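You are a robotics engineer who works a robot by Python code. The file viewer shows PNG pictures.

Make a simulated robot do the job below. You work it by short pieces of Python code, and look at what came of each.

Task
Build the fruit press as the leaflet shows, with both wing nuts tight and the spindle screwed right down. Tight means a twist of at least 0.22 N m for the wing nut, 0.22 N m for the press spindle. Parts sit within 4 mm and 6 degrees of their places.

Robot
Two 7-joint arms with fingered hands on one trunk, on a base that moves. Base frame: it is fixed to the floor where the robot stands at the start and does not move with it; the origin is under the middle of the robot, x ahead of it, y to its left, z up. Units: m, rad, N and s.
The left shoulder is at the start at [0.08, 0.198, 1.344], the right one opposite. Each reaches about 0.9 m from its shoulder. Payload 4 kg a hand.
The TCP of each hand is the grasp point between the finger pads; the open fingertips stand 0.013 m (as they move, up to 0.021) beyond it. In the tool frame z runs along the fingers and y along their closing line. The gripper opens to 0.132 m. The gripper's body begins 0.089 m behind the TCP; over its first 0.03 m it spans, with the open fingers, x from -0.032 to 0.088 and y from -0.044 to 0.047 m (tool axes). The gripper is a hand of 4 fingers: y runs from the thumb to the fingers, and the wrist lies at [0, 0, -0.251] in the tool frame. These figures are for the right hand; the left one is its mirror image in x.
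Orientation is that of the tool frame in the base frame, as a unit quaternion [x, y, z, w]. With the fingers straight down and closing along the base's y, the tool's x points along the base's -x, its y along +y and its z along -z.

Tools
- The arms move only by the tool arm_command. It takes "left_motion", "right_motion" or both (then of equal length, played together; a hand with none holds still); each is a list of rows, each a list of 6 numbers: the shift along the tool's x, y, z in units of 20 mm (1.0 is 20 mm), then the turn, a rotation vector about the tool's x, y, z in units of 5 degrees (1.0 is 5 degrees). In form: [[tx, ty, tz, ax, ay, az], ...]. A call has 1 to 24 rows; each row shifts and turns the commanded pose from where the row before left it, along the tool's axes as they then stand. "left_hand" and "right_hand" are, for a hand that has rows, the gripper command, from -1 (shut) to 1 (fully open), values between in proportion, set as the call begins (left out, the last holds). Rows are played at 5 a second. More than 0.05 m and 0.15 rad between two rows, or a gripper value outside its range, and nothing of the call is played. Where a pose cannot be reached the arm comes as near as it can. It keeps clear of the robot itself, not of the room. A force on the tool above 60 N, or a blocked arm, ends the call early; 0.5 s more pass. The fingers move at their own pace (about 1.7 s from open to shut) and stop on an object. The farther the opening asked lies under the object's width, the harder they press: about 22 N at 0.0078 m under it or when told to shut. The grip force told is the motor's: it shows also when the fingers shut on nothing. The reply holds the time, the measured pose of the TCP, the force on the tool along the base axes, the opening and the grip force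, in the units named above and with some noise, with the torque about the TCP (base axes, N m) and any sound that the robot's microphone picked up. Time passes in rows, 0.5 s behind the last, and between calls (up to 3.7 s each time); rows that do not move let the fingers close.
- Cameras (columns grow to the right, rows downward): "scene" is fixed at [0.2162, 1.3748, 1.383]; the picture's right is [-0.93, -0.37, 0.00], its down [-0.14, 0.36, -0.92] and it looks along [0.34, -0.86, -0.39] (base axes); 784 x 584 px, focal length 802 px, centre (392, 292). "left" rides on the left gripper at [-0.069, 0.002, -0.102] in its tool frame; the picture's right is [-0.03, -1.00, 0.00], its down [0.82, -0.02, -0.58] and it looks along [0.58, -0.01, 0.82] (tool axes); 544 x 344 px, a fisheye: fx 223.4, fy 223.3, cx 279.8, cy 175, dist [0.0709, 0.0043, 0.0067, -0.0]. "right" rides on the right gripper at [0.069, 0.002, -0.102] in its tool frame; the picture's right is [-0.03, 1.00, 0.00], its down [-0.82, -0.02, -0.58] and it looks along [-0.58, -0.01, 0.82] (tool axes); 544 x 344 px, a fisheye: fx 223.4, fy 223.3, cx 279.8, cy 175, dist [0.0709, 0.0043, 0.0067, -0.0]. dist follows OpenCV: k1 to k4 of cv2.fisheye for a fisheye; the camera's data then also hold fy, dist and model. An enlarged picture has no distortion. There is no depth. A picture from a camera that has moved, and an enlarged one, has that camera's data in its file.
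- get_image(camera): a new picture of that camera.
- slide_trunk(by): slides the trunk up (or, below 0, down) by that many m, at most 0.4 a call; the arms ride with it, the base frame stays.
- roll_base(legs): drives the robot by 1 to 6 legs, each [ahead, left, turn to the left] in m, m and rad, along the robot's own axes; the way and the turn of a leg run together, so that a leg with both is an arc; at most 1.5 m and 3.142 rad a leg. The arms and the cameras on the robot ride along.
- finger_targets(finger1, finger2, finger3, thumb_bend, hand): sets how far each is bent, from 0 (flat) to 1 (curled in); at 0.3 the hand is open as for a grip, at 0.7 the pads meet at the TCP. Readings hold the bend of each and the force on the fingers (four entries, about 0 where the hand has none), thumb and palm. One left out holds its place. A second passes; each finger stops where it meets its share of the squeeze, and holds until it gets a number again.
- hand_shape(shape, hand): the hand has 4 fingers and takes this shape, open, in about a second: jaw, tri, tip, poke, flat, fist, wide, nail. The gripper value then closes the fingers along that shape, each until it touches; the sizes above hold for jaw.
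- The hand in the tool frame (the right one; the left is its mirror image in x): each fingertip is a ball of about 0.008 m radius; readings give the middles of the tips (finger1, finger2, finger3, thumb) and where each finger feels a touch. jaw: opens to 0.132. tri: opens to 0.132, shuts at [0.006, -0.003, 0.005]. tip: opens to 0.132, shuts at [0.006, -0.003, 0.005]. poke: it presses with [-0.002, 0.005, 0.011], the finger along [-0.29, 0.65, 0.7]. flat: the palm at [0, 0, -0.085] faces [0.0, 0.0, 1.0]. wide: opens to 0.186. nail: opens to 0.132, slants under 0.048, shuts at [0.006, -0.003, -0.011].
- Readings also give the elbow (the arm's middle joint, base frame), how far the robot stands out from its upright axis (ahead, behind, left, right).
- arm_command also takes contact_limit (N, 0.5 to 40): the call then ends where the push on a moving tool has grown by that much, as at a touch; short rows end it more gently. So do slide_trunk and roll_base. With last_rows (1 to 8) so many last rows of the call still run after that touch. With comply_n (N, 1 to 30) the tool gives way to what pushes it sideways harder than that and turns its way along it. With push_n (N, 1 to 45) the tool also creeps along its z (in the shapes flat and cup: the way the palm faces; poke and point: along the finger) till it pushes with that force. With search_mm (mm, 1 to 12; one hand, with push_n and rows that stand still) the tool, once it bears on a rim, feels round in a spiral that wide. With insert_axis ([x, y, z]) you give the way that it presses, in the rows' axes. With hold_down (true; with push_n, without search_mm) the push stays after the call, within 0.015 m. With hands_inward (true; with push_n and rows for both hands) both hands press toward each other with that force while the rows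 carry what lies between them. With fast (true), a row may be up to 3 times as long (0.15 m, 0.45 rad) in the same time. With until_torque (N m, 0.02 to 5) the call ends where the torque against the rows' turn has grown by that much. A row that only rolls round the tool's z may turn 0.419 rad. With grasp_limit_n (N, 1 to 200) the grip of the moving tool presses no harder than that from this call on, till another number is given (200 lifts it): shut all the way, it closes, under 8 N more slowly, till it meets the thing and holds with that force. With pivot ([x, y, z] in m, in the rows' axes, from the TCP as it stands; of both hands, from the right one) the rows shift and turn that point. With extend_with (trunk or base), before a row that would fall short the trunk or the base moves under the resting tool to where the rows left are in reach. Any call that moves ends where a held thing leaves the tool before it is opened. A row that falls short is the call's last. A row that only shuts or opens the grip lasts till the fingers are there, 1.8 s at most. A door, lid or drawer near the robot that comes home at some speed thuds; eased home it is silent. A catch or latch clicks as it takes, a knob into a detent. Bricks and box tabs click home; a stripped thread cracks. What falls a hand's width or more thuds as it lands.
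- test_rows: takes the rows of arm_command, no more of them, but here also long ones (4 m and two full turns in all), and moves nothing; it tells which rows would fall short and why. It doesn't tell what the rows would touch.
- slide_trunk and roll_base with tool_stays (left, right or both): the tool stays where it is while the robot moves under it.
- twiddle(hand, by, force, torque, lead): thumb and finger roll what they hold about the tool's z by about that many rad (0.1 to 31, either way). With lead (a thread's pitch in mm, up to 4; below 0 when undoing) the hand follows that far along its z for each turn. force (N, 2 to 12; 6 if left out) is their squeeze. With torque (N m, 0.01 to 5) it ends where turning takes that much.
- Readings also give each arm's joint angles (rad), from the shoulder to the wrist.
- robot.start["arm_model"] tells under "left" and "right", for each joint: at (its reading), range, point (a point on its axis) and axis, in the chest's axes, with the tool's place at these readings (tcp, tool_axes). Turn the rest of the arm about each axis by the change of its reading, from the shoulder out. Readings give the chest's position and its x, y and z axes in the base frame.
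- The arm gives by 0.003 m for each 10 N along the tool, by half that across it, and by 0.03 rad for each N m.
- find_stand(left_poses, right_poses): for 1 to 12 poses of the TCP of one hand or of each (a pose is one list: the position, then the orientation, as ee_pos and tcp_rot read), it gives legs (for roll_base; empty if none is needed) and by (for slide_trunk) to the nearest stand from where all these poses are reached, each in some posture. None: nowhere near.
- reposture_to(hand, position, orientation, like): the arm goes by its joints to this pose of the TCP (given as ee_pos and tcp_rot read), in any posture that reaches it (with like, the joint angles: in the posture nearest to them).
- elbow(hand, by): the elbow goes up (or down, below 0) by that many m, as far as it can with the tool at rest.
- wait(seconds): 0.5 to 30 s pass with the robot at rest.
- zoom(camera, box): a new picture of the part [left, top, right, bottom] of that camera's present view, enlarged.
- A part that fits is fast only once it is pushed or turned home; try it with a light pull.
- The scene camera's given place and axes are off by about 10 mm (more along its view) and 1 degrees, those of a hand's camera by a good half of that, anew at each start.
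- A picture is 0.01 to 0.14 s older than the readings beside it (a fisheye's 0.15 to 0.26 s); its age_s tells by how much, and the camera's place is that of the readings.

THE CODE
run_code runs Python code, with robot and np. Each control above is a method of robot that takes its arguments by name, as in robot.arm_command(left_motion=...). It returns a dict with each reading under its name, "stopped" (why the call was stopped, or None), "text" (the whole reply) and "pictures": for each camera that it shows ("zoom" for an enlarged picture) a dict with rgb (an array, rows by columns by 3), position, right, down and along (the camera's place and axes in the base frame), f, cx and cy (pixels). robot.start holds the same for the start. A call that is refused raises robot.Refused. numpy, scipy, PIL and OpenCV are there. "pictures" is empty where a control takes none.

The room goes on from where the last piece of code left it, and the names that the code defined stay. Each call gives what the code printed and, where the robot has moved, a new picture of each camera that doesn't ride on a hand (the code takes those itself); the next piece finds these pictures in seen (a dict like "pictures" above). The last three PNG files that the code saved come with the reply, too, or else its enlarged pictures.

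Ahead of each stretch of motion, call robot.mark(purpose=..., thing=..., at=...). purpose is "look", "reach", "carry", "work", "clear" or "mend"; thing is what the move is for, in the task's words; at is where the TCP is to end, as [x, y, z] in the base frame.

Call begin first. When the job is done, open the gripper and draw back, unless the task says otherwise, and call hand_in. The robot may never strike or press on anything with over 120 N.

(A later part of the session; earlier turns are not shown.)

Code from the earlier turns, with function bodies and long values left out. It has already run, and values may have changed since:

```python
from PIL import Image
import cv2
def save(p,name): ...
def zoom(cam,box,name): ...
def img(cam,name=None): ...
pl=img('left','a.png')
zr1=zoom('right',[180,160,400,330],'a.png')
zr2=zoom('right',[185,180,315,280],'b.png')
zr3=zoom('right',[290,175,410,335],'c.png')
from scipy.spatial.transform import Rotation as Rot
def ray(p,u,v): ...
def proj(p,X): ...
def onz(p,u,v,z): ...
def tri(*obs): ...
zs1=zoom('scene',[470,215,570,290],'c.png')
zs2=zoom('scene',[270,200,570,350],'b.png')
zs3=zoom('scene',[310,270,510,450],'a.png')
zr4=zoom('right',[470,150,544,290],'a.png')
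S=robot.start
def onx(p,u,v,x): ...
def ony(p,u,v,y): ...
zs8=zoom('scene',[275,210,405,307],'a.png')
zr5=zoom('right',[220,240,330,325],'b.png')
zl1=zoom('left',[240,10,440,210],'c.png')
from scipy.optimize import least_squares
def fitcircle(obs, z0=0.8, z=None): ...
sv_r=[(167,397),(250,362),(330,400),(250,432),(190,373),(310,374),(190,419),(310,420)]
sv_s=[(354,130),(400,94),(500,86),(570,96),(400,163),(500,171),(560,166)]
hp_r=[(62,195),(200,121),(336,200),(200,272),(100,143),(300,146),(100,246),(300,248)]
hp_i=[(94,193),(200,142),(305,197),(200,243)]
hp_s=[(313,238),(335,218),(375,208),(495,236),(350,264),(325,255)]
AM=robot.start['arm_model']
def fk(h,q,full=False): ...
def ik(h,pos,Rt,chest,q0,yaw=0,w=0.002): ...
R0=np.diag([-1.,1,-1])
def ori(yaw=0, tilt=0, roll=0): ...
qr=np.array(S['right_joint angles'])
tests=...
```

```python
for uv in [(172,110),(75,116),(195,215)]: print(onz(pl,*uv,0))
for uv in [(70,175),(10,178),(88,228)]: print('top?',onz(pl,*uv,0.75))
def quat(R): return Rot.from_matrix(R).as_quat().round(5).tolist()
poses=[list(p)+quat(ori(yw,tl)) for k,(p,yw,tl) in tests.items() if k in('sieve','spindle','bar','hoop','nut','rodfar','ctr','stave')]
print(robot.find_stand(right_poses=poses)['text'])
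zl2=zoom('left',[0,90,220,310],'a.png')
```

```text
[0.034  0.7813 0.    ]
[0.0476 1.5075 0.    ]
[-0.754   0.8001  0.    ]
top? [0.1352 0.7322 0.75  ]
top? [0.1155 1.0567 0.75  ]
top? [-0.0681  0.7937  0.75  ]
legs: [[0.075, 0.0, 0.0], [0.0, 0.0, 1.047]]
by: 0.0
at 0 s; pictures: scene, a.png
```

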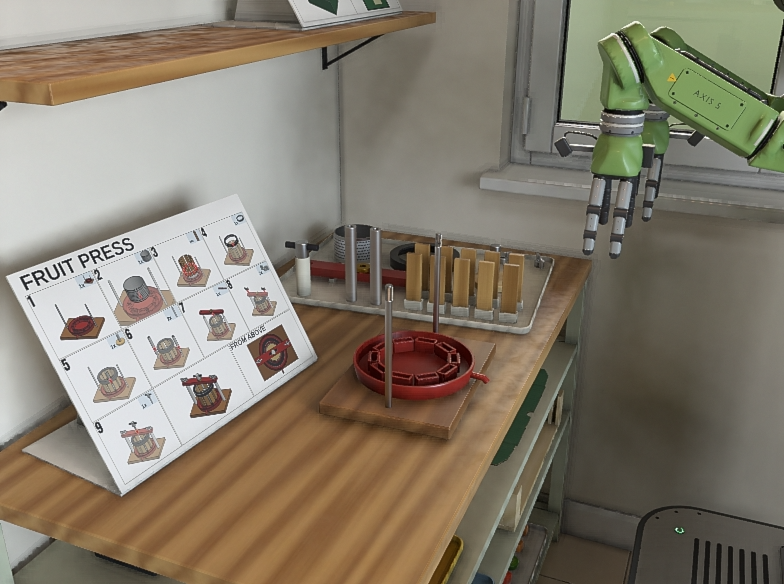

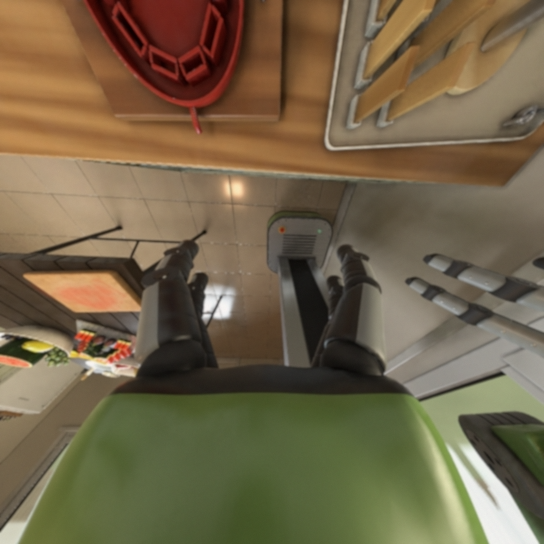

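```python
from scipy.spatial.transform import Slerp
from scipy.interpolate import PchipInterpolator
ST=dict(robot.start)
def upd(r):
    global ST
    if 'right_ee_pos' in r: ST=r
    return r
def pose(h='right'):
    return np.array(ST[h+'_ee_pos'],float),Rot.from_quat(ST[h+'_tcp_rot']).as_matrix()
def path(wps,h='right',step=0.03,astep=0.12,n=None,blend=0.03,ease=True,start=None,nmin=1):
    """wps: list of (pos,R or None). Rounded polyline, eased; returns list of poses."""
    p0,Rs=pose(h) if start is None else start
    P=[p0]+[np.array(w[0],float) for w in wps]
    RR=[Rs]
    for w in wps: RR.append(RR[-1] if w[1] is None else w[1])
    ang=[np.linalg.norm(Rot.from_matrix(RR[i].T@RR[i+1]).as_rotvec()) for i in range(len(wps))]
    L=[max(np.linalg.norm(P[i+1]-P[i])/step,ang[i]/astep,1e-4) for i in range(len(wps))]
    s=np.r_[0,np.cumsum(L)]
    sl=Slerp(s,Rot.from_matrix(np.array(RR)))
    P=np.array(P)
    def lin(x): return np.array([np.interp(x,s,P[:,k]) for k in range(3)])
    def at(x):
        for i in range(1,len(s)-1):
            b=min(blend/step,0.45*L[i-1],0.45*L[i])
            if abs(x-s[i])<b:
                t=(x-s[i]+b)/(2*b)
                return (1-t)**2*lin(s[i]-b)+2*t*(1-t)*P[i]+t*t*lin(s[i]+b)
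        return lin(x)
    N=n or max(nmin,int(np.ceil(s[-1]+(1.5 if ease and s[-1]>1 else 0))))
    w=np.ones(N)
    if ease and N>=4: w[0]=0.5; w[-1]=0.35; w[-2]=0.75
    elif ease and N>=2: w[-1]=0.6
    xs=np.minimum(np.cumsum(w)/w.sum()*s[-1],s[-1])
    return [(at(x),sl(x).as_matrix()) for x in xs]
def torows(ps_,h='right',start=None):
    p,R=pose(h) if start is None else start; rows=[]
    for q,Q in ps_:
        rows.append(np.r_[R.T@(q-p)/0.02,np.degrees(Rot.from_matrix(R.T@Q).as_rotvec())/5].round(5).tolist()); p,R=q,Q
    return rows
def rep(r,h='right'):
    p,R=pose(h)
    e=Rot.from_matrix(R@R0.T).as_euler('ZYX',degrees=True)
    print(f"t={r.get('t')} stop={r.get('stopped')} pos={p} ypr={e.round(2)} F={r[h+'_force']} T={r[h+'_wrist_torque']} w={r[h+'_width']} ff={r[h+'_finger_force']} q={np.round(r[h+'_joint angles'],2)} chest={r['chest position']}")
    ex=[l for l in r['text'].split('\n') if not l.startswith(('left_','right_','t:','trunk travel','robot x','stands out','chest'))]
    if any(ex): print('   >>',' | '.join(ex))
def go(wps,h='right',grip=None,hold=0,test=False,kw={},**pk):
    rows=torows(path(wps,h,**pk),h)+[[0]*6]*hold
    if test: 
        print(len(rows),robot.test_rows(**{h+'_motion':rows})['text']); return
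    assert len(rows)<=24,len(rows)
    a={h+'_motion':rows}
    if grip is not None: a[h+'_hand']=grip
    r=upd(robot.arm_command(**a,**kw)); rep(r,h); return r
def G(w): return float(np.clip(2*w/0.132-1,-1,1))
for tgt,yw in (([0.17,0.47,0.95],60),([0.15,0.42,0.85],60),([0.16,0.32,0.72],40)):
    print(ik('left',tgt,ori(yw),np.array([0,0,1.344]),np.array(S['left_joint angles'])))
    go([(tgt,ori(yw))],'left',test=True)
```

```text
(array([ 1.2495, -0.8099,  1.3537,  1.469 ,  1.1495, -2.7013,  2.5184]), np.float64(2.619017457508203e-05), np.float64(0.00013337346813418287))
12 left hand would fall short: row 2, 3, 4, 5, 6, 7, 8, 9, 10, 11, 12 (row 2: the arm would meet the robot's body; short by 0.028 m and 0.087 rad; another posture of the arm reaches the last pose; with extend_with the robot looks for a place from which the rows are in reach)
left fingertips at the last pose, as now bent (base frame): [[0.115, 0.523, 0.945], [0.097, 0.491, 0.945], [0.225, 0.417, 0.945], [0.243, 0.449, 0.946]]
(array([ 1.2631, -0.9297,  1.0845,  1.5918,  0.7605, -2.1745,  2.116 ]), np.float64(4.260499546324363e-05), np.float64(0.00029030879591597985))
13 left hand would fall short: row 2, 3, 4, 5, 6, 7, 8, 9, 10, 11, 12, 13 (row 2: the arm would meet the robot's body; short by 0.021 m and 0.07 rad; another posture of the arm reaches the last pose; with extend_with the robot looks for a place from which the rows are in reach)
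left fingertips at the last pose, as now bent (base frame): [[0.095, 0.473, 0.845], [0.077, 0.442, 0.845], [0.205, 0.367, 0.845], [0.223, 0.399, 0.845]]
(array([ 0.9882, -1.0538,  0.8965,  1.45  ,  0.4507, -1.5394,  1.7324]), np.float64(6.44002415524722e-05), np.float64(0.0004610220082849131))
14 left hand would fall short: row 3, 4, 5, 6, 7, 8, 9, 10, 11, 12, 13, 14 (row 3: the arm would meet the robot's body; short by 0.028 m and 0.052 rad; another posture of the arm reaches the last pose; with extend_with the robot looks for a place from which the rows are in reach)
left fingertips at the last pose, as now bent (base frame): [[0.127, 0.389, 0.715], [0.099, 0.366, 0.715], [0.194, 0.252, 0.715], [0.222, 0.275, 0.715]]
at 0 s; pictures: scene
```

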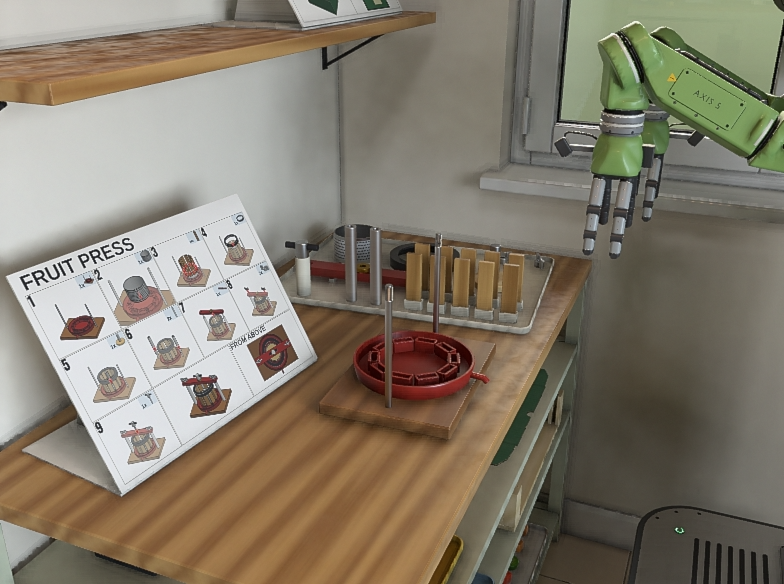

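```python
for wps in ([([0.38,0.33,1.0],ori(20)),([0.30,0.53,1.0],ori(50)),([0.10,0.62,1.0],ori(80))],
            [([0.38,0.36,1.0],ori(20)),([0.14,0.60,1.0],ori(75))],
            [([0.36,0.36,0.98],ori(20)),([0.14,0.56,0.93],ori(75))]):
    go(wps,'left',test=True)
```

```text
21 left hand would fall short: row 2, 3, 4, 5, 6, 7, 8, 9, 10, 11, 12, 13, 14, 15, 16, 17, 18, 19, 20, 21 (row 2: the arm would meet the robot's body; short by 0.026 m and 0.07 rad; another posture of the arm reaches the last pose; with extend_with the robot looks for a place from which the rows are in reach)
left fingertips at the last pose, as now bent (base frame): [[0.03, 0.651, 0.995], [0.023, 0.615, 0.995], [0.169, 0.59, 0.996], [0.175, 0.625, 0.996]]
19 left hand would fall short: row 2, 3, 4, 5, 6, 7, 8, 9, 10, 11, 12, 13, 14, 15, 16, 17, 18, 19 (row 2: the arm would meet the robot's body; short by 0.026 m and 0.052 rad; another posture of the arm reaches the last pose; with extend_with the robot looks for a place from which the rows are in reach)
left fingertips at the last pose, as now bent (base frame): [[0.073, 0.637, 0.995], [0.063, 0.602, 0.995], [0.206, 0.564, 0.996], [0.216, 0.598, 0.996]]
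17 left hand would fall short: row 2, 3, 4, 5, 6, 7, 8, 9, 10, 11, 12, 13, 14, 15, 16, 17 (row 2: the arm would meet the robot's body; short by 0.028 m and 0.07 rad; another posture of the arm reaches the last pose; with extend_with the robot looks for a place from which the rows are in reach)
left fingertips at the last pose, as now bent (base frame): [[0.073, 0.597, 0.925], [0.064, 0.562, 0.925], [0.207, 0.524, 0.925], [0.216, 0.558, 0.925]]
at 0 s; pictures: scene
```

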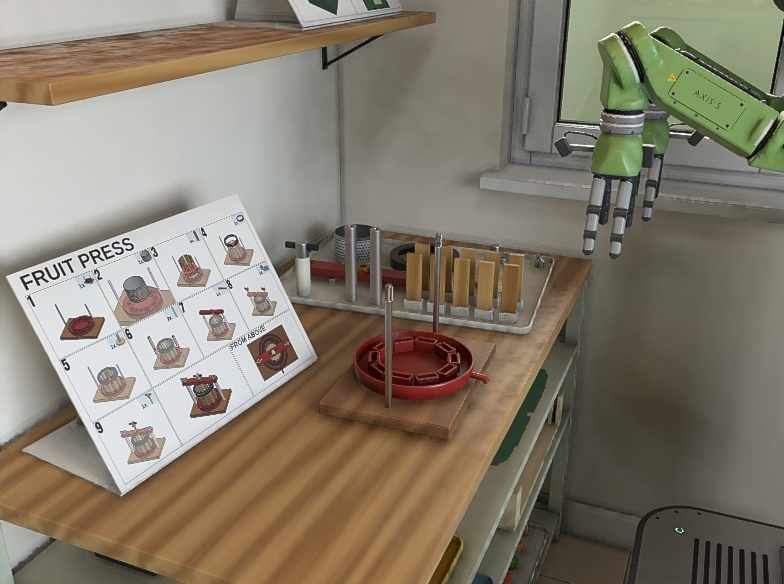

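```python
for wps in ([([0.44,0.215,1.0],ori(5)),([0.38,0.48,1.0],ori(45)),([0.10,0.62,1.0],ori(80))],
            [([0.42,0.24,1.0],ori(5)),([0.36,0.50,1.0],ori(45)),([0.10,0.62,1.0],ori(80))],
            [([0.46,0.26,1.0],ori(5)),([0.36,0.55,1.0],ori(45)),([0.10,0.66,1.0],ori(80))]):
    go(wps,'left',test=True,step=0.035)
```

```text
22 every row is in reach
left fingertips at the last pose, as now bent (base frame): [[0.03, 0.651, 0.995], [0.024, 0.615, 0.995], [0.17, 0.59, 0.995], [0.176, 0.625, 0.995]]
21 left hand would fall short: row 4, 5, 6, 7, 8, 9, 10, 11, 12, 13, 14, 15, 16, 17, 18, 19, 20, 21 (row 4: the arm would meet the robot's body; short by 0.023 m and 0.052 rad; another posture of the arm reaches the last pose; with extend_with the robot looks for a place from which the rows are in reach)
left fingertips at the last pose, as now bent (base frame): [[0.03, 0.651, 0.995], [0.024, 0.615, 0.995], [0.169, 0.59, 0.995], [0.176, 0.625, 0.995]]
23 every row is in reach
left fingertips at the last pose, as now bent (base frame): [[0.03, 0.691, 0.995], [0.024, 0.655, 0.995], [0.17, 0.63, 0.995], [0.176, 0.665, 0.995]]
at 0 s; pictures: scene
```

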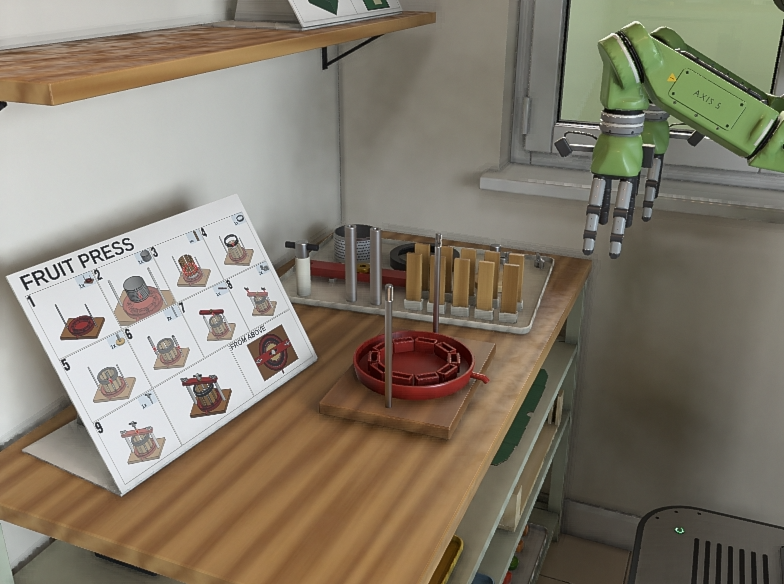

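```python
off=np.array([0.12,0.2,0])
def T(pts):
    go([(np.array(p)-off,ori(yw,tl)) for p,yw,tl in pts],test=True,step=0.045,astep=0.14)
T([([0.505,0.018,0.93],0,0),([0.505,0.018,0.87],0,0),([0.505,0.018,1.0],0,0),([0.53,0.335,1.0],90,0)])
T([([0.6,-0.0,0.97],0,0),([0.508,-0.222,0.9],0,0),([0.508,-0.222,0.79],0,0),([0.52,-0.2,1.0],0,0)])
T([([0.6,-0.0,0.97],0,0),([0.80,-0.11,0.93],0,30),([0.872,-0.118,0.82],0,30)])
```

```text
21 every row is in reach
right fingertips at the last pose, as now bent (base frame): [[0.336, 0.118, 0.995], [0.336, 0.154, 0.995], [0.484, 0.153, 0.994], [0.484, 0.117, 0.994]]
19 every row is in reach
right fingertips at the last pose, as now bent (base frame): [[0.381, -0.326, 0.995], [0.417, -0.326, 0.995], [0.417, -0.474, 0.995], [0.381, -0.474, 0.995]]
15 right hand would fall short: row 13, 14, 15 (row 13: joint 5 at its end (1 is at the shoulder); short by 0.01 m and 0.0 rad; another posture of the arm reaches the last pose; with extend_with the robot looks for a place from which the rows are in reach)
right fingertips at the last pose, as now bent (base frame): [[0.738, -0.244, 0.806], [0.769, -0.244, 0.824], [0.769, -0.392, 0.824], [0.737, -0.392, 0.806]]
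at 0 s; pictures: scene
```

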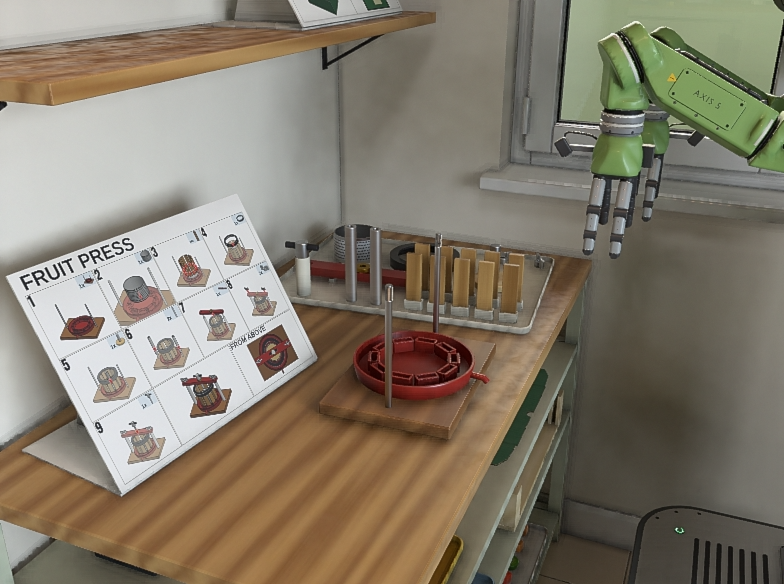

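```python
robot.mark(purpose='clear',thing='left hand out of the work space',at=[0.10,0.62,1.0])
go([([0.44,0.215,1.0],ori(5)),([0.38,0.48,1.0],ori(45)),([0.10,0.62,1.0],ori(80))],'left',step=0.035)
robot.mark(purpose='reach',thing='sieve',at=[0.872,-0.118,0.82])
r=upd(robot.roll_base(legs=[[0.12,0.2,0.0]])); rep(r); print(r['robot x, y, heading'],r['left_ee_pos'])
p1=img('right','a.png')
z1a=zoom('right',[150,130,410,335],'b.png')
```

```text
t=5.3 stop=None pos=[0.0988 0.6207 1.0014] ypr=[79.86 -0.03 -0.32] F=[-0.2, 0.2, 0.7] T=[0.03, 0.01, 0.01] w=0.1317 ff=0.1 q=[ 1.53 -0.25  1.52  0.72  1.1  -2.64  2.53] chest=[0.0001, 0.0015, 1.341]
   >> left joints allow a turn about the tool's z of: [5.585, -0.524]
t=7.7 stop=None pos=[0.4305 0.128  0.9753] ypr=[ 0.23  0.11 -0.11] F=[-0.2, 0.3, 0.4] T=[0.01, 0.07, -0.02] w=0.1319 ff=0.0 q=[-0.49 -0.98  1.48  1.56  1.86  2.85  0.78] chest=[0.1216, 0.204, 1.341]
[0.1201, 0.1997, 0.009] [0.2157, 0.8228, 0.9995]
at 8 s; pictures: scene, a.png, b.png
```

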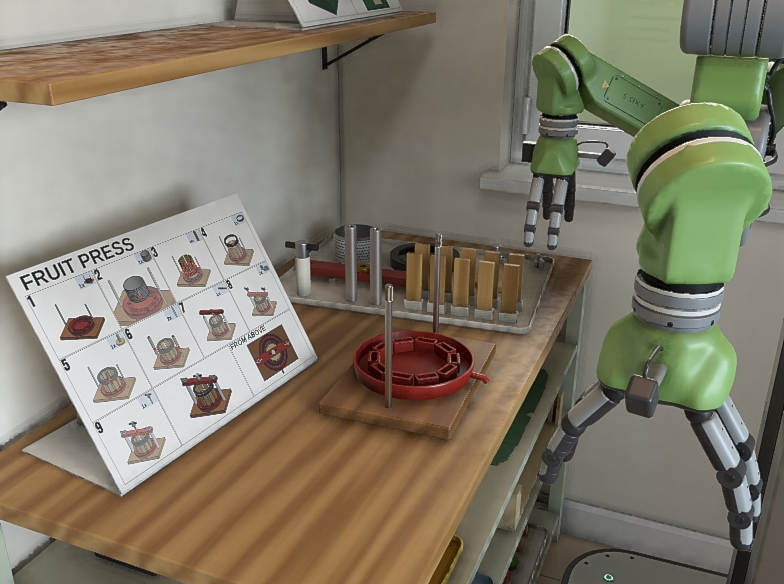

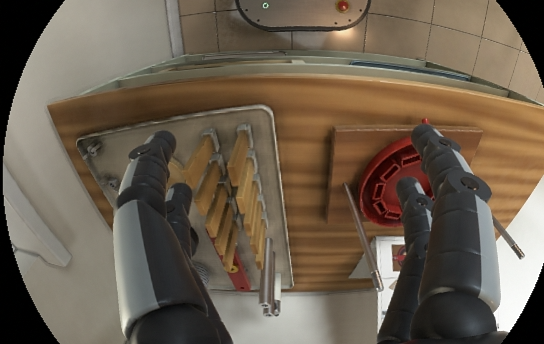

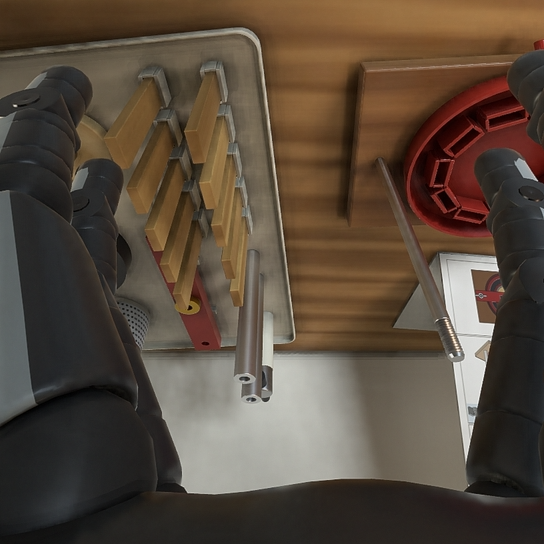

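```python
from PIL import ImageDraw
CAL={'right':np.zeros(6),'scene':np.zeros(6),'left':np.zeros(6)}   # correction in camera axes: shift(3), rotvec(3)
def corr(p,cam=None,c=None):
    """picture dict with the calibration applied to its raw pose"""
    cam=cam or p['cam']; c=CAL[cam] if c is None else c
    raw=p.get('raw') or {k:np.array(p[k],float) for k in ('position','right','down','along')}
    B=p.get('B0'); 
    if B is None: B=np.stack([raw['right'],raw['down'],raw['along']],1)
    D=Rot.from_rotvec(B@c[3:]).as_matrix()
    q=dict(p); q['raw']=raw; q['B0']=B; q['cam']=cam
    q['position']=raw['position']+B@c[:3]
    for k in ('right','down','along'): q[k]=D@raw[k]
    return q
def view(cam,X,size,n=272,base=None):
    """virtual pinhole view of about `size` m around X, from an enlarged picture"""
    base=corr(base or img(cam),cam)
    X=np.array(X,float); a=X-base['position']; dist=np.linalg.norm(a); a/=dist
    rr=base['right']-a*(a@base['right']); rr/=np.linalg.norm(rr); dd=np.cross(a,rr)
    cs=np.array([X+size/2*(i*rr+j*dd) for i in(-1,0,1) for j in(-1,0,1)])
    uv=proj(base,cs); H,W=base['rgb'].shape[:2]
    box=[int(np.clip(np.floor(uv[:,0].min())-1,0,W-12)),int(np.clip(np.floor(uv[:,1].min())-1,0,H-12)),0,0]
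    box[2]=int(np.clip(np.ceil(uv[:,0].max())+1,box[0]+12,W)); box[3]=int(np.clip(np.ceil(uv[:,1].max())+1,box[1]+12,H))
    z=corr(robot.zoom(camera=cam,box=box)['pictures']['zoom'],cam)
    f=n*dist/size; c=(n-1)/2
    Bz=np.stack([z['right'],z['down'],z['along']],1); Bv=np.stack([rr,dd,a],1)
    Kz=np.array([[z['f'],0,z['cx']],[0,z['f'],z['cy']],[0,0,1]]); Kv=np.array([[f,0,c],[0,f,c],[0,0,1]])
    Hm=Kz@Bz.T@Bv@np.linalg.inv(Kv)
    src=z['rgb']
    s=z['f']/f
    if s>1.5: src=cv2.GaussianBlur(src,(0,0),0.35*s)
    rgb=cv2.warpPerspective(src,Hm,(n,n),flags=cv2.INTER_LINEAR|cv2.WARP_INVERSE_MAP)
    Dm=Rot.from_rotvec(z['B0']@CAL[cam][3:]).as_matrix()
    raw={'position':z['raw']['position'],'right':Dm.T@rr,'down':Dm.T@dd,'along':Dm.T@a}
    return dict(rgb=rgb,position=z['position'],right=rr,down=dd,along=a,f=f,cx=c,cy=c,raw=raw,B0=z['B0'],cam=cam,t=ST['t'])
def mosaic(vs,name,cols=3,labels=None,grid=True,gain=1.0):
    n=vs[0]['rgb'].shape[0]; rows=(len(vs)+cols-1)//cols
    im=Image.new('RGB',(n*cols,n*rows))
    for i,v in enumerate(vs):
        a=v['rgb'] if gain==1 else (255*(v['rgb']/255.)**(1/gain)).astype(np.uint8)
        im.paste(Image.fromarray(a),(n*(i%cols),n*(i//cols)))
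    d=ImageDraw.Draw(im)
    for i in range(len(vs)):
        x,y=n*(i%cols),n*(i//cols)
        d.text((x+3,y+2),str(labels[i] if labels else i),fill=(0,255,255))
        if grid:
            c=(n-1)/2
            d.line([x+c-4,y+c,x+c+4,y+c],fill=(0,255,0)); d.line([x+c,y+c-4,x+c,y+c+4],fill=(0,255,0))
    im.save(name)
LM={'sleeveN':[0.7528,0.092,0.9235],'sleeveF':[0.8006,0.0958,0.9236],'rodN':[0.583,0.235,0.98],'rodF':[0.578,0.465,0.98],
'A1':[0.5014,0.073,0.8825],'B1':[0.5055,0.0177,0.8824],'nut1':[0.5083,-0.222,0.787],'bush':[0.8176,0.0025,0.81],'barF':[0.926,0.012,0.804],
'brdNR':[0.488,0.205,0.785],'brdFR':[0.686,0.21,0.785],'brdNL':[0.482,0.48,0.785]}
names=list(LM)
V1={k:view('right',LM[k],0.05,base=p1) for k in names}
mosaic([V1[k] for k in names],'a.png',cols=4,labels=names)
ps=img('scene')
VS={k:view('scene',LM[k],0.06,base=ps) for k in names}
mosaic([VS[k] for k in names],'b.png',cols=4,labels=names)
```

```text
at 8 s; pictures: a.png, b.png
```

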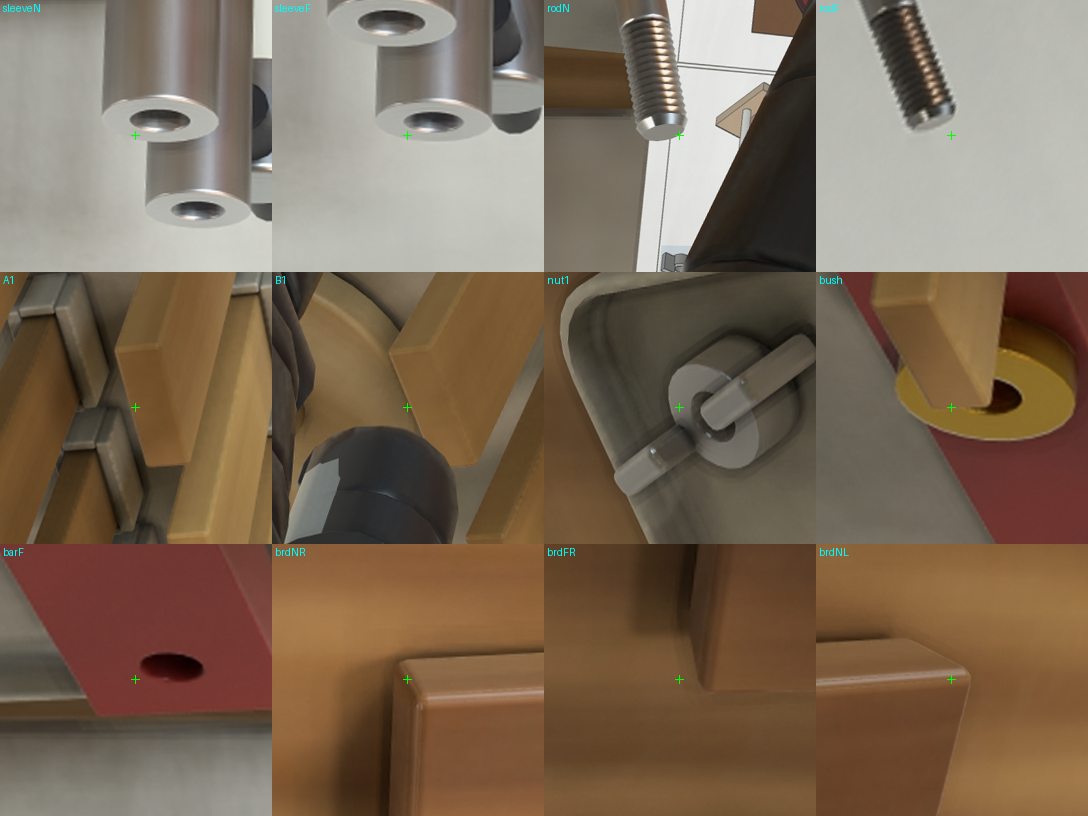

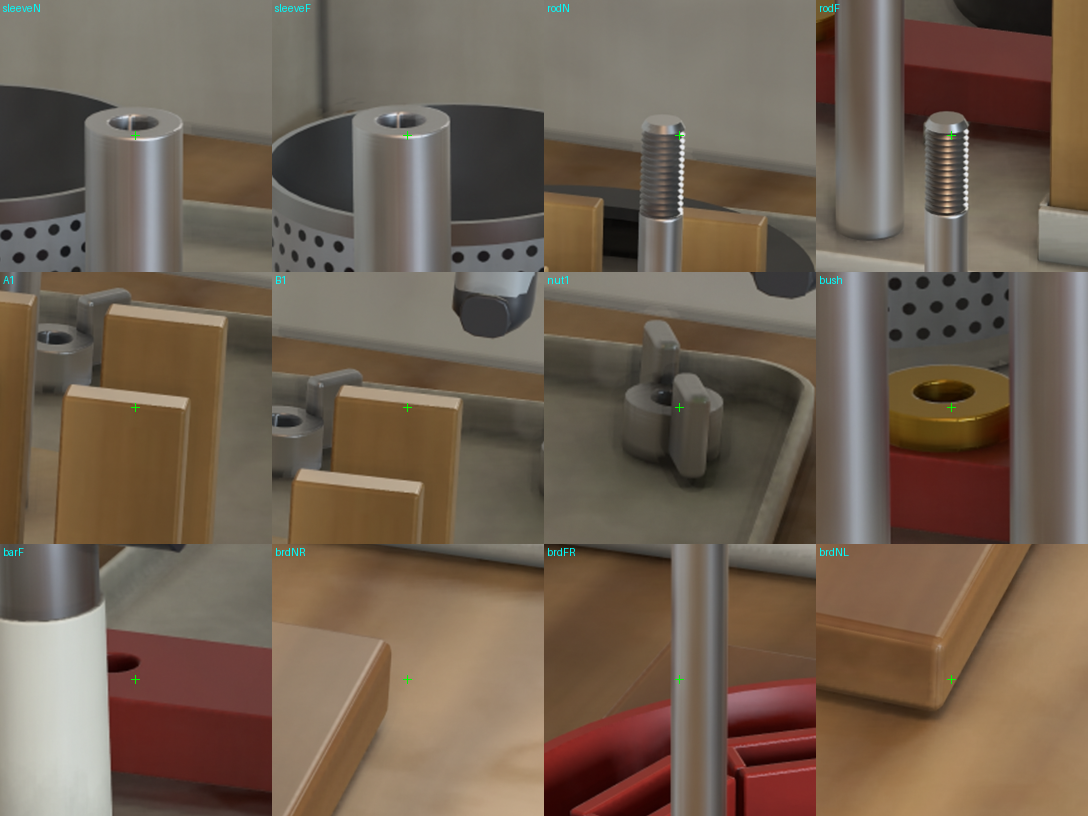

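```python
OBS=[]
def ob(name,v,u,w,s=1.5,mod=True):
    n=v['rgb'].shape[0]
    if mod: u,w=u%n,w%n
    OBS.append((name,v,u,w,s))
for k,uv in dict(sleeveN=(160,119.5),sleeveF=(434,121),rodN=(662,132),rodF=(933,122),A1=(153,407),B1=(435,408),nut1=(713,416),bush=(987,396),barF=(171,667),brdNR=(417,702),brdFR=(706,690),brdNL=(969,678)).items(): ob(k,V1[k],*uv,s=3 if k.startswith('brd') else 1.5)
for k,uv in dict(sleeveN=(133.5,123),sleeveF=(401,121),rodN=(663,120),rodF=(947,118),A1=(128,396.5),B1=(399.5,397),nut1=(673,399),bush=(944,390),barF=(116,662),brdNR=(389,642),brdFR=(672,641),brdNL=(938,643)).items(): ob(k,VS[k],*uv,s=3 if k.startswith('brd') else 1.5)
def tag(p,cam,t): 
    q=corr(p,cam); q['t']=t; return q
zr2,zr3,zr4,zr5,zr1=[tag(p,'right',0) for p in (zr2,zr3,zr4,zr5,zr1)]
zs1,zs2,zs3,zs8=[tag(p,'scene',0) for p in (zs1,zs2,zs3,zs8)]
for k,v,u,w in [('stem',zr2,399,358),('stem',zr5,293,119),('stem',zs1,201,236),('nut1',zr2,101,148),('nut2',zr2,155,260),('nut2',zs1,258,331),('sleeveN',zr3,288,451),('sleeveF',zr3,279,474),('bush',zr5,456,296),('barF',zr5,457,368),('A1',zr3,331,180),('B1',zr3,224,186),('rodF',zr4,519,220),('barN',zr5,452,172),('sleeveNb',zs8,609,560),('sleeveFb',zs8,461,541),('rodFb',zs3,321,443)]:
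    ob(k,v,u,w,s=1.2,mod=False)
LM.update(stem=[0.571,-0.084,0.858],nut2=[0.585,-0.211,0.788],barN=[0.70,-0.007,0.804],sleeveNb=[0.7528,0.092,0.774],sleeveFb=[0.80,0.096,0.774],rodFb=[0.578,0.465,0.785])
SAMEZ=[('sleeveN','sleeveF'),('rodN','rodF'),('A1','B1'),('nut1','nut2'),('barF','barN'),('brdNR','brdFR'),('brdNR','brdNL'),('sleeveNb','sleeveFb'),('rodFb','brdNL')]
SAMEXY=[('sleeveN','sleeveNb'),('sleeveF','sleeveFb'),('rodF','rodFb')]
def BA(verbose=True,sp=0.0005,sr=0.0015):
    keys=sorted({o[0] for o in OBS}); ts=sorted({o[1]['t'] for o in OBS if o[1]['cam']=='right'})
    nk=len(keys); ki={k:i for i,k in enumerate(keys)}; ti={t:i for i,t in enumerate(ts)}
    x0=np.r_[CAL['right'],CAL['scene'],np.array([LM[k] for k in keys],float).ravel(),np.zeros(6*len(ts))]
    def res(x):
        X=x[12:12+3*nk].reshape(-1,3); E=x[12+3*nk:].reshape(-1,6); out=[]
        for k,v,u,w,s in OBS:
            c=x[:6]+E[ti[v['t']]] if v['cam']=='right' else x[6:12]
            out.append((proj(corr(v,c=c),X[ki[k]])[0]-[u,w])/s)
        out+= [x[:3]/0.004,x[3:6]/0.008,x[6:9]/0.01,x[9:12]/0.015,(E/np.r_[[sp]*3,[sr]*3]).ravel(),((X-np.array([LM[k] for k in keys]))/0.2).ravel()]
        out.append([(X[ki[a],2]-X[ki[b],2])/0.0003 for a,b in SAMEZ if a in ki and b in ki])
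        for a,b in SAMEXY:
            if a in ki and b in ki: out.append((X[ki[a],:2]-X[ki[b],:2])/0.0005)
        return np.concatenate([np.ravel(o) for o in out])
    s=least_squares(res,x0,loss='soft_l1',f_scale=2,x_scale=0.001); x=s.x
    CAL['right']=x[:6].copy(); CAL['scene']=x[6:12].copy()
    sd=np.sqrt(np.diag(np.linalg.inv(s.jac.T@s.jac)))
    for i,k in enumerate(keys): LM[k]=x[12+3*i:15+3*i].copy()
    if verbose:
        print('right',x[:6],sd[:6]); print('scene',x[6:12],sd[6:12])
        for i,k in enumerate(keys): print(k,LM[k],sd[12+3*i:15+3*i])
        print('pose errs',{t:x[12+3*nk+6*i:18+3*nk+6*i] for t,i in ti.items()})
        rr=s.fun[:2*len(OBS)].reshape(-1,2)
        print('rms',np.sqrt((rr**2).mean()),[(o[0],o[1]['cam'],o[1]['t'],r_.round(1)) for o,r_ in zip(OBS,rr) if np.abs(r_).max()>2])
BA()
```

```text
right [-0.0027 -0.0003  0.0008  0.001  -0.0063  0.0064] [0.0042 0.0038 0.0038 0.0024 0.0025 0.0032]
scene [-0.0044  0.0013 -0.0315 -0.0065 -0.0013 -0.0076] [0.0061 0.0044 0.0084 0.0018 0.0038 0.0022]
A1 [0.5054 0.0702 0.8751] [0.0039 0.0043 0.0039]
B1 [0.5095 0.015  0.875 ] [0.004  0.0044 0.0039]
barF [0.9458 0.006  0.7901] [0.005  0.0049 0.0042]
barN [ 0.7141 -0.0111  0.7901] [0.0046 0.0046 0.0042]
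brdFR [0.6937 0.2105 0.7804] [0.0043 0.0046 0.0041]
brdNL [0.4859 0.4844 0.7806] [0.004  0.0047 0.004 ]
brdNR [0.4942 0.2037 0.7805] [0.0039 0.0044 0.004 ]
bush [ 0.8304 -0.0023  0.7983] [0.0047 0.0048 0.0041]
nut1 [ 0.5122 -0.2312  0.7758] [0.0043 0.0046 0.0041]
nut2 [ 0.5915 -0.2212  0.7759] [0.0045 0.0046 0.0041]
rodF [0.586  0.4638 0.9738] [0.0041 0.0047 0.0038]
rodFb [0.5861 0.4636 0.7808] [0.0041 0.0047 0.0041]
rodN [0.5933 0.231  0.9739] [0.004  0.0044 0.0038]
sleeveF [0.8135 0.0927 0.9149] [0.0045 0.0047 0.004 ]
sleeveFb [0.8135 0.0927 0.7637] [0.0046 0.0047 0.0042]
sleeveN [0.7631 0.0888 0.9149] [0.0044 0.0046 0.004 ]
sleeveNb [0.763  0.0887 0.7637] [0.0044 0.0046 0.0042]
stem [ 0.577  -0.0901  0.8494] [0.0042 0.0045 0.004 ]
pose errs {0: array([ 0.0002,  0.0001,  0.0002,  0.0003, -0.0006, -0.    ]), 7.7: array([-0.0002, -0.0001, -0.0002, -0.0002,  0.0003,  0.0002])}
rms 0.4411113983622929 []
at 8 s; pictures: none, as the robot has not moved
```

```python
zr5=corr(zr5); zs8=corr(zs8); zs2=corr(zs2)
print(fitcircle([(zr5,sv_r),(zs8,sv_s)],0.83)); print(fitcircle([(zr5,hp_r),(zs2,hp_s)],0.79))
robot.mark(purpose='reach',thing='sieve',at=[0.885,-0.125,0.81])
go([([0.74,-0.115,1.02],ori(0,20))],step=0.035)
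p2=img('right','a.png')
nm=['sleeveN','sleeveF','bush','barF','barN','stem']
V2={k:view('right',LM[k],0.05,base=p2) for k in nm}
mosaic([V2[k] for k in nm],'b.png',cols=3,labels=nm)
```

```text
(array([ 0.9024, -0.129 ,  0.0496,  0.8241]), np.float64(0.0027334475472329395))
(array([ 0.7479, -0.1486,  0.0763,  0.7854]), np.float64(0.0020017869539490085))
t=11.3 stop=None pos=[ 0.7407 -0.1157  1.02  ] ypr=[ -0.22 -19.92  -0.08] F=[0.1, 0.4, -0.8] T=[0.02, 0.01, 0.0] w=0.1319 ff=0.0 q=[0.26 0.11 1.   0.99 2.46 2.2  0.57] chest=[0.1224, 0.2002, 1.342]
   >> right joints allow a turn about the tool's z of: [2.618, -3.665]
at 11 s; pictures: scene, a.png, b.png
```

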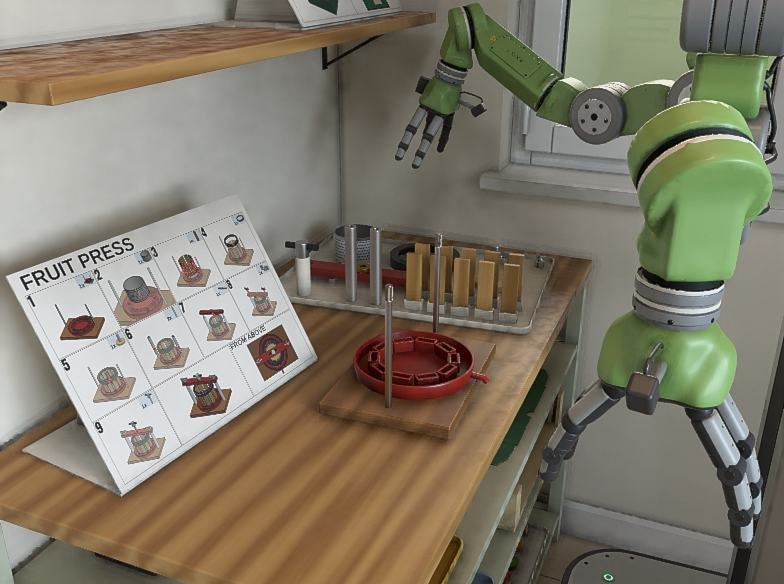

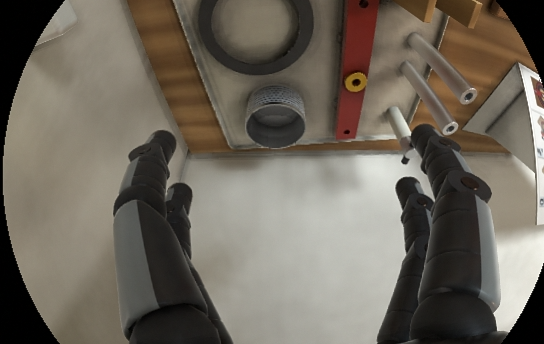

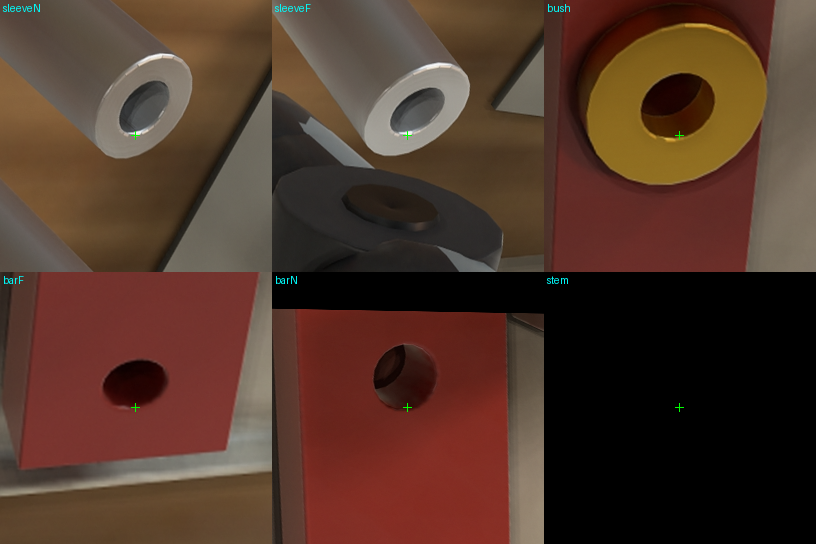

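```python
for k,uv in dict(sleeveN=(143.5,106.5),sleeveF=(417.5,109.5),bush=(677.5,106),barF=(135.5,384),barN=(405,377)).items(): ob(k,V2[k],*uv)
BA()
vsv=view('right',[0.89,-0.127,0.82],0.16,n=544,base=p2); vhp=view('right',[0.745,-0.146,0.785],0.20,n=544,base=p2)
mosaic([vsv,vhp],'a.png',cols=2,gain=1.4)
```

```text
right [-0.0024 -0.0051  0.0052  0.0014 -0.0083  0.0096] [0.0041 0.0032 0.0033 0.0021 0.0021 0.002 ]
scene [-0.0053  0.0052 -0.0182 -0.0067  0.0024 -0.006 ] [0.0042 0.0047 0.0056 0.0017 0.0027 0.0018]
A1 [0.5025 0.0696 0.87  ] [0.0031 0.0041 0.0041]
B1 [0.5064 0.0147 0.8699] [0.0031 0.0041 0.0041]
barF [0.9394 0.004  0.7856] [0.0038 0.0043 0.0044]
barN [ 0.7095 -0.0118  0.7856] [0.0032 0.0042 0.0045]
brdFR [0.6899 0.2081 0.7761] [0.0033 0.0042 0.0044]
brdNL [0.4848 0.4808 0.7764] [0.0031 0.0044 0.0044]
brdNR [0.4919 0.2022 0.7763] [0.0031 0.0042 0.0044]
bush [ 0.8247 -0.0038  0.7937] [0.0035 0.0042 0.0044]
nut1 [ 0.5081 -0.23    0.7713] [0.0034 0.0043 0.0044]
nut2 [ 0.5868 -0.2203  0.7714] [0.0035 0.0043 0.0044]
rodF [0.584  0.4598 0.968 ] [0.0029 0.0043 0.0039]
rodFb [0.5842 0.4597 0.7765] [0.003  0.0044 0.0044]
rodN [0.5904 0.229  0.9682] [0.003  0.0041 0.0039]
sleeveF [0.8083 0.0907 0.9096] [0.0033 0.0042 0.0041]
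sleeveFb [0.8083 0.0908 0.7595] [0.0034 0.0042 0.0045]
sleeveN [0.7583 0.0872 0.9096] [0.0032 0.0042 0.004 ]
sleeveNb [0.7582 0.0871 0.7596] [0.0033 0.0042 0.0045]
stem [ 0.573  -0.0901  0.8444] [0.0032 0.0042 0.0042]
pose errs {0: array([ 0.0006,  0.    ,  0.0002,  0.0004,  0.0002, -0.0003]), 7.7: array([-0.0007, -0.0002, -0.0003, -0.0001, -0.0005,  0.0004]), 11.3: array([ 0.    ,  0.0002,  0.0002, -0.0003,  0.    ,  0.0003])}
rms 0.4798012937068359 [('rodF', 'right', 0, array([-2.2,  0.6]))]
at 11 s; pictures: a.png
```

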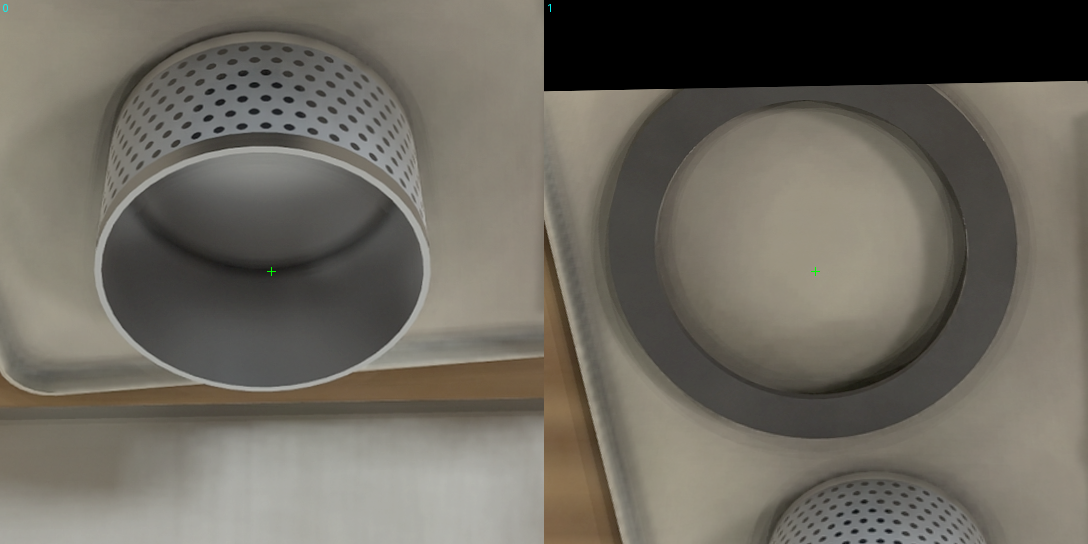

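```python
def tips(h='right'):
    p,R=pose(h); return p+np.array(ST[h+'_fingertips'])@R.T
def drawcirc(v,c,r,nrm=(0,0,1),col=(0,255,0),N=60):
    nrm=np.array(nrm,float); nrm/=np.linalg.norm(nrm); a=np.cross(nrm,[0.3,0.5,0.81]); a/=np.linalg.norm(a); b=np.cross(nrm,a)
    th=np.linspace(0,2*np.pi,N); uv=proj(corr(v),np.array(c)+r*(np.outer(np.cos(th),a)+np.outer(np.sin(th),b)))
    v=dict(v); v['rgb']=v['rgb'].copy()
    for u,w in uv:
        if 0<=u<v['rgb'].shape[1]-1 and 0<=w<v['rgb'].shape[0]-1: v['rgb'][int(round(w)),int(round(u))]=col
    return v
tp=tips(); print(ST['right_fingertips'])
VT=[view('right',t_,0.05,base=p2) for t_ in tp]
ps=img('scene')
VTs=[view('scene',t_,0.05,base=ps) for t_ in tp]
mosaic([drawcirc(v,t_,0.008,v['along']) for v,t_ in zip(VT+VTs,list(tp)*2)],'a.png',cols=4,gain=1.5)
```

```text
[[0.0184, 0.0744, 0.0046], [-0.0183, 0.0741, 0.0057], [-0.0185, -0.0744, 0.0049], [0.0175, -0.0733, 0.0052]]
at 11 s; pictures: a.png
```

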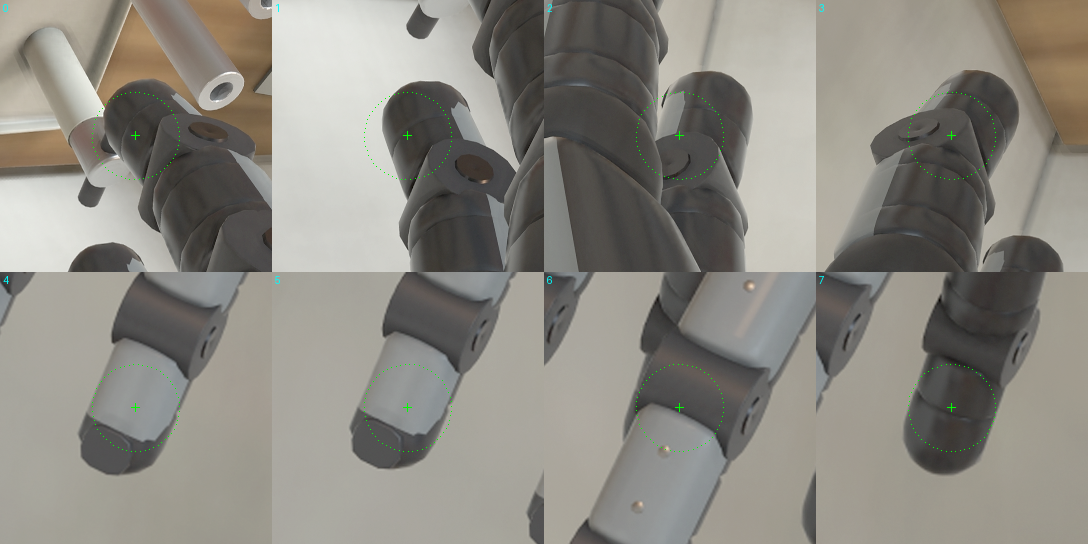

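```python
FIX=[]
p_,R_=pose(); nom=np.array([[0.018,0.074,0.005],[-0.018,0.074,0.005],[-0.018,-0.074,0.005],[0.018,-0.074,0.005]])
tw=p_+nom@R_.T
for i,uv in enumerate([(148,123),(426,124),(708,115),(975,114)]): FIX.append((tw[i],VT[i],uv[0]%272,uv[1]%272,3.0))
for i,uv in ((0,(124,430)),(1,(395,425)),(3,(947,430))): FIX.append((tw[i],VTs[i],uv[0]%272,uv[1]%272,4.0))
def BA(verbose=True,sp=0.0005,sr=0.0012):
    keys=sorted({o[0] for o in OBS}); ts=sorted({o[1]['t'] for o in OBS if o[1]['cam']=='right'})
    nk=len(keys); ki={k:i for i,k in enumerate(keys)}; ti={t:i for i,t in enumerate(ts)}
    x0=np.r_[CAL['right'],CAL['scene'],np.array([LM[k] for k in keys],float).ravel(),np.zeros(6*len(ts))]
    def res(x):
        X=x[12:12+3*nk].reshape(-1,3); E=x[12+3*nk:].reshape(-1,6); out=[]
        for k,v,u,w,s in OBS:
            c=x[:6]+E[ti[v['t']]] if v['cam']=='right' else x[6:12]
            out.append((proj(corr(v,c=c),X[ki[k]])[0]-[u,w])/s)
        for Xf,v,u,w,s in FIX:
            out.append((proj(corr(v,c=x[:6] if v['cam']=='right' else x[6:12]),Xf)[0]-[u,w])/s)
        out+= [x[:3]/0.004,x[3:6]/0.008,x[6:9]/[0.01,0.01,0.02],x[9:12]/0.015,(E/np.r_[[sp]*3,[sr]*3]).ravel(),((X-np.array([LM[k] for k in keys]))/0.2).ravel()]
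        out.append([(X[ki[a],2]-X[ki[b],2])/0.0003 for a,b in SAMEZ if a in ki and b in ki])
        for a,b in SAMEXY:
            if a in ki and b in ki: out.append((X[ki[a],:2]-X[ki[b],:2])/0.0005)
        return np.concatenate([np.ravel(o) for o in out])
    s=least_squares(res,x0,loss='soft_l1',f_scale=2,x_scale=0.001); x=s.x
    CAL['right']=x[:6].copy(); CAL['scene']=x[6:12].copy()
    sd=np.sqrt(np.diag(np.linalg.inv(s.jac.T@s.jac)))
    for i,k in enumerate(keys): LM[k]=x[12+3*i:15+3*i].copy()
    if verbose:
        print('right',x[:6],sd[:6]); print('scene',x[6:12],sd[6:12])
        for i,k in enumerate(keys): print(k,LM[k],sd[12+3*i:15+3*i])
        print('pose errs',{t:x[12+3*nk+6*i:18+3*nk+6*i] for t,i in ti.items()})
        rr=s.fun[:2*len(OBS)].reshape(-1,2)
        print('rms',np.sqrt((rr**2).mean()),[(o[0],o[1]['cam'],o[1]['t'],r_.round(1)) for o,r_ in zip(OBS,rr) if np.abs(r_).max()>2])
        print('fix',s.fun[2*len(OBS):2*len(OBS)+2*len(FIX)].round(1))
BA()
sv2=[(95,268),(262,146),(431,268),(262,391),(143,183),(381,182),(143,355),(382,354)]
print('sieve',fitcircle([(corr(zr5),sv_r),(corr(vsv),sv2)],0.82))
hp2=[(608-544,245),(1017-544,243),(812-544,438),(668-544,381),(958-544,380),(665-544,100),(950-544,95)]
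hp2i=[(655-544,247),(968-544,247),(812-544,398),(810-544,100)]
print('hoop',fitcircle([(corr(zr5),hp_r),(corr(vhp),hp2)],0.78),fitcircle([(corr(zr5),hp_i),(corr(vhp),hp2i)],0.78))
```

```text
right [-0.0071 -0.0022  0.0035  0.0015 -0.0088  0.0091] [0.0005 0.0004 0.0005 0.0016 0.0019 0.0015]
scene [-0.0036  0.0006 -0.0101 -0.0062  0.0027 -0.006 ] [0.0033 0.0025 0.003  0.0015 0.0021 0.0015]
A1 [0.5031 0.0644 0.8735] [0.0006 0.0006 0.0006]
B1 [0.507  0.0096 0.8734] [0.0006 0.0007 0.0006]
barF [ 0.9386 -0.0012  0.7894] [0.0009 0.0009 0.0008]
barN [ 0.7093 -0.0169  0.7894] [0.0007 0.0007 0.0008]
brdFR [0.69   0.2024 0.7799] [0.001  0.0009 0.0009]
brdNL [0.4855 0.4742 0.7801] [0.0011 0.0014 0.0009]
brdNR [0.4926 0.1966 0.78  ] [0.0008 0.0009 0.0009]
bush [ 0.8243 -0.0089  0.7975] [0.0007 0.0007 0.0007]
nut1 [ 0.5087 -0.2346  0.7752] [0.0008 0.0011 0.0008]
nut2 [ 0.5871 -0.2248  0.7753] [0.0008 0.0011 0.0008]
rodF [0.5844 0.4534 0.9711] [0.001  0.0012 0.0008]
rodFb [0.5846 0.4533 0.7802] [0.0011 0.0013 0.001 ]
rodN [0.5907 0.2233 0.9713] [0.0008 0.0008 0.0007]
sleeveF [0.8079 0.0854 0.913 ] [0.0007 0.0007 0.0006]
sleeveFb [0.8079 0.0854 0.7635] [0.0008 0.0008 0.0008]
sleeveN [0.758  0.0819 0.9131] [0.0006 0.0007 0.0005]
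sleeveNb [0.7579 0.0818 0.7635] [0.0007 0.0008 0.0008]
stem [ 0.5734 -0.095   0.848 ] [0.0006 0.0007 0.0006]
pose errs {0: array([ 0.0006, -0.    ,  0.0001,  0.0003,  0.0002, -0.0002]), 7.7: array([-0.0011, -0.0004, -0.0004,  0.    , -0.0007,  0.0007]), 11.3: array([ 0.0001,  0.0001,  0.0002, -0.0001,  0.0002,  0.0002])}
rms 0.49838258797930324 [('rodF', 'right', 0, array([-2.3,  0.7]))]
fix [-0.4  0.   0.5 -1.1 -0.1  0.3  0.1  1.6 -0.1  0.1  1.1  0.4 -0.1 -0.3]
sieve (array([ 0.893 , -0.1349,  0.0493,  0.8236]), np.float64(0.0009031506326680067))
hoop (array([ 0.7396, -0.1537,  0.0753,  0.7864]), np.float64(0.0024525703590271702)) (array([ 0.7417, -0.154 ,  0.0566,  0.7811]), np.float64(0.006084898990580137))
at 11 s; pictures: none, as the robot has not moved
```

```python
C=(LM['rodN']+LM['rodF'])/2; print(C)
for dz in (-0.08,-0.12,-0.16):
  for tl in (20,25,30):
    q,e,er=ik('right',[0.889,-0.135,0.822],ori(0,tl),np.array([0.122,0.2,1.342+dz]),np.array(ST['right_joint angles'])); print(dz,tl,q.round(2),round(e,4),round(er,3))
vp=view('scene',[C[0],C[1],0.80],0.15,n=900,base=ps)
mosaic([vp],'a.png',cols=1,gain=1.4)
```

```text
[0.5876 0.3384 0.9712]
-0.08 20 [ 0.22  1.17 -0.18  0.45  2.86  1.28  0.97] 0.0025 0.012
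-0.08 25 [ 0.23  0.99 -0.13  0.7   2.86  1.34  0.94] 0.0008 0.006
-0.08 30 [ 0.23  0.9  -0.18  0.91  2.86  1.34  0.95] 0.0022 0.025
-0.12 20 [0.22 1.04 0.09 0.42 2.81 1.44 0.92] 0.0002 0.001
-0.12 25 [0.23 0.83 0.28 0.53 2.83 1.43 0.91] 0.0001 0.0
-0.12 30 [0.24 0.72 0.26 0.72 2.86 1.42 0.91] 0.0001 0.001
-0.16 20 [0.22 0.98 0.22 0.47 2.75 1.59 0.87] 0.0001 0.0
-0.16 25 [0.23 0.81 0.36 0.56 2.78 1.56 0.87] 0.0001 0.0
-0.16 30 [0.24 0.68 0.45 0.65 2.83 1.51 0.89] 0.0 0.0
at 11 s; pictures: a.png
```

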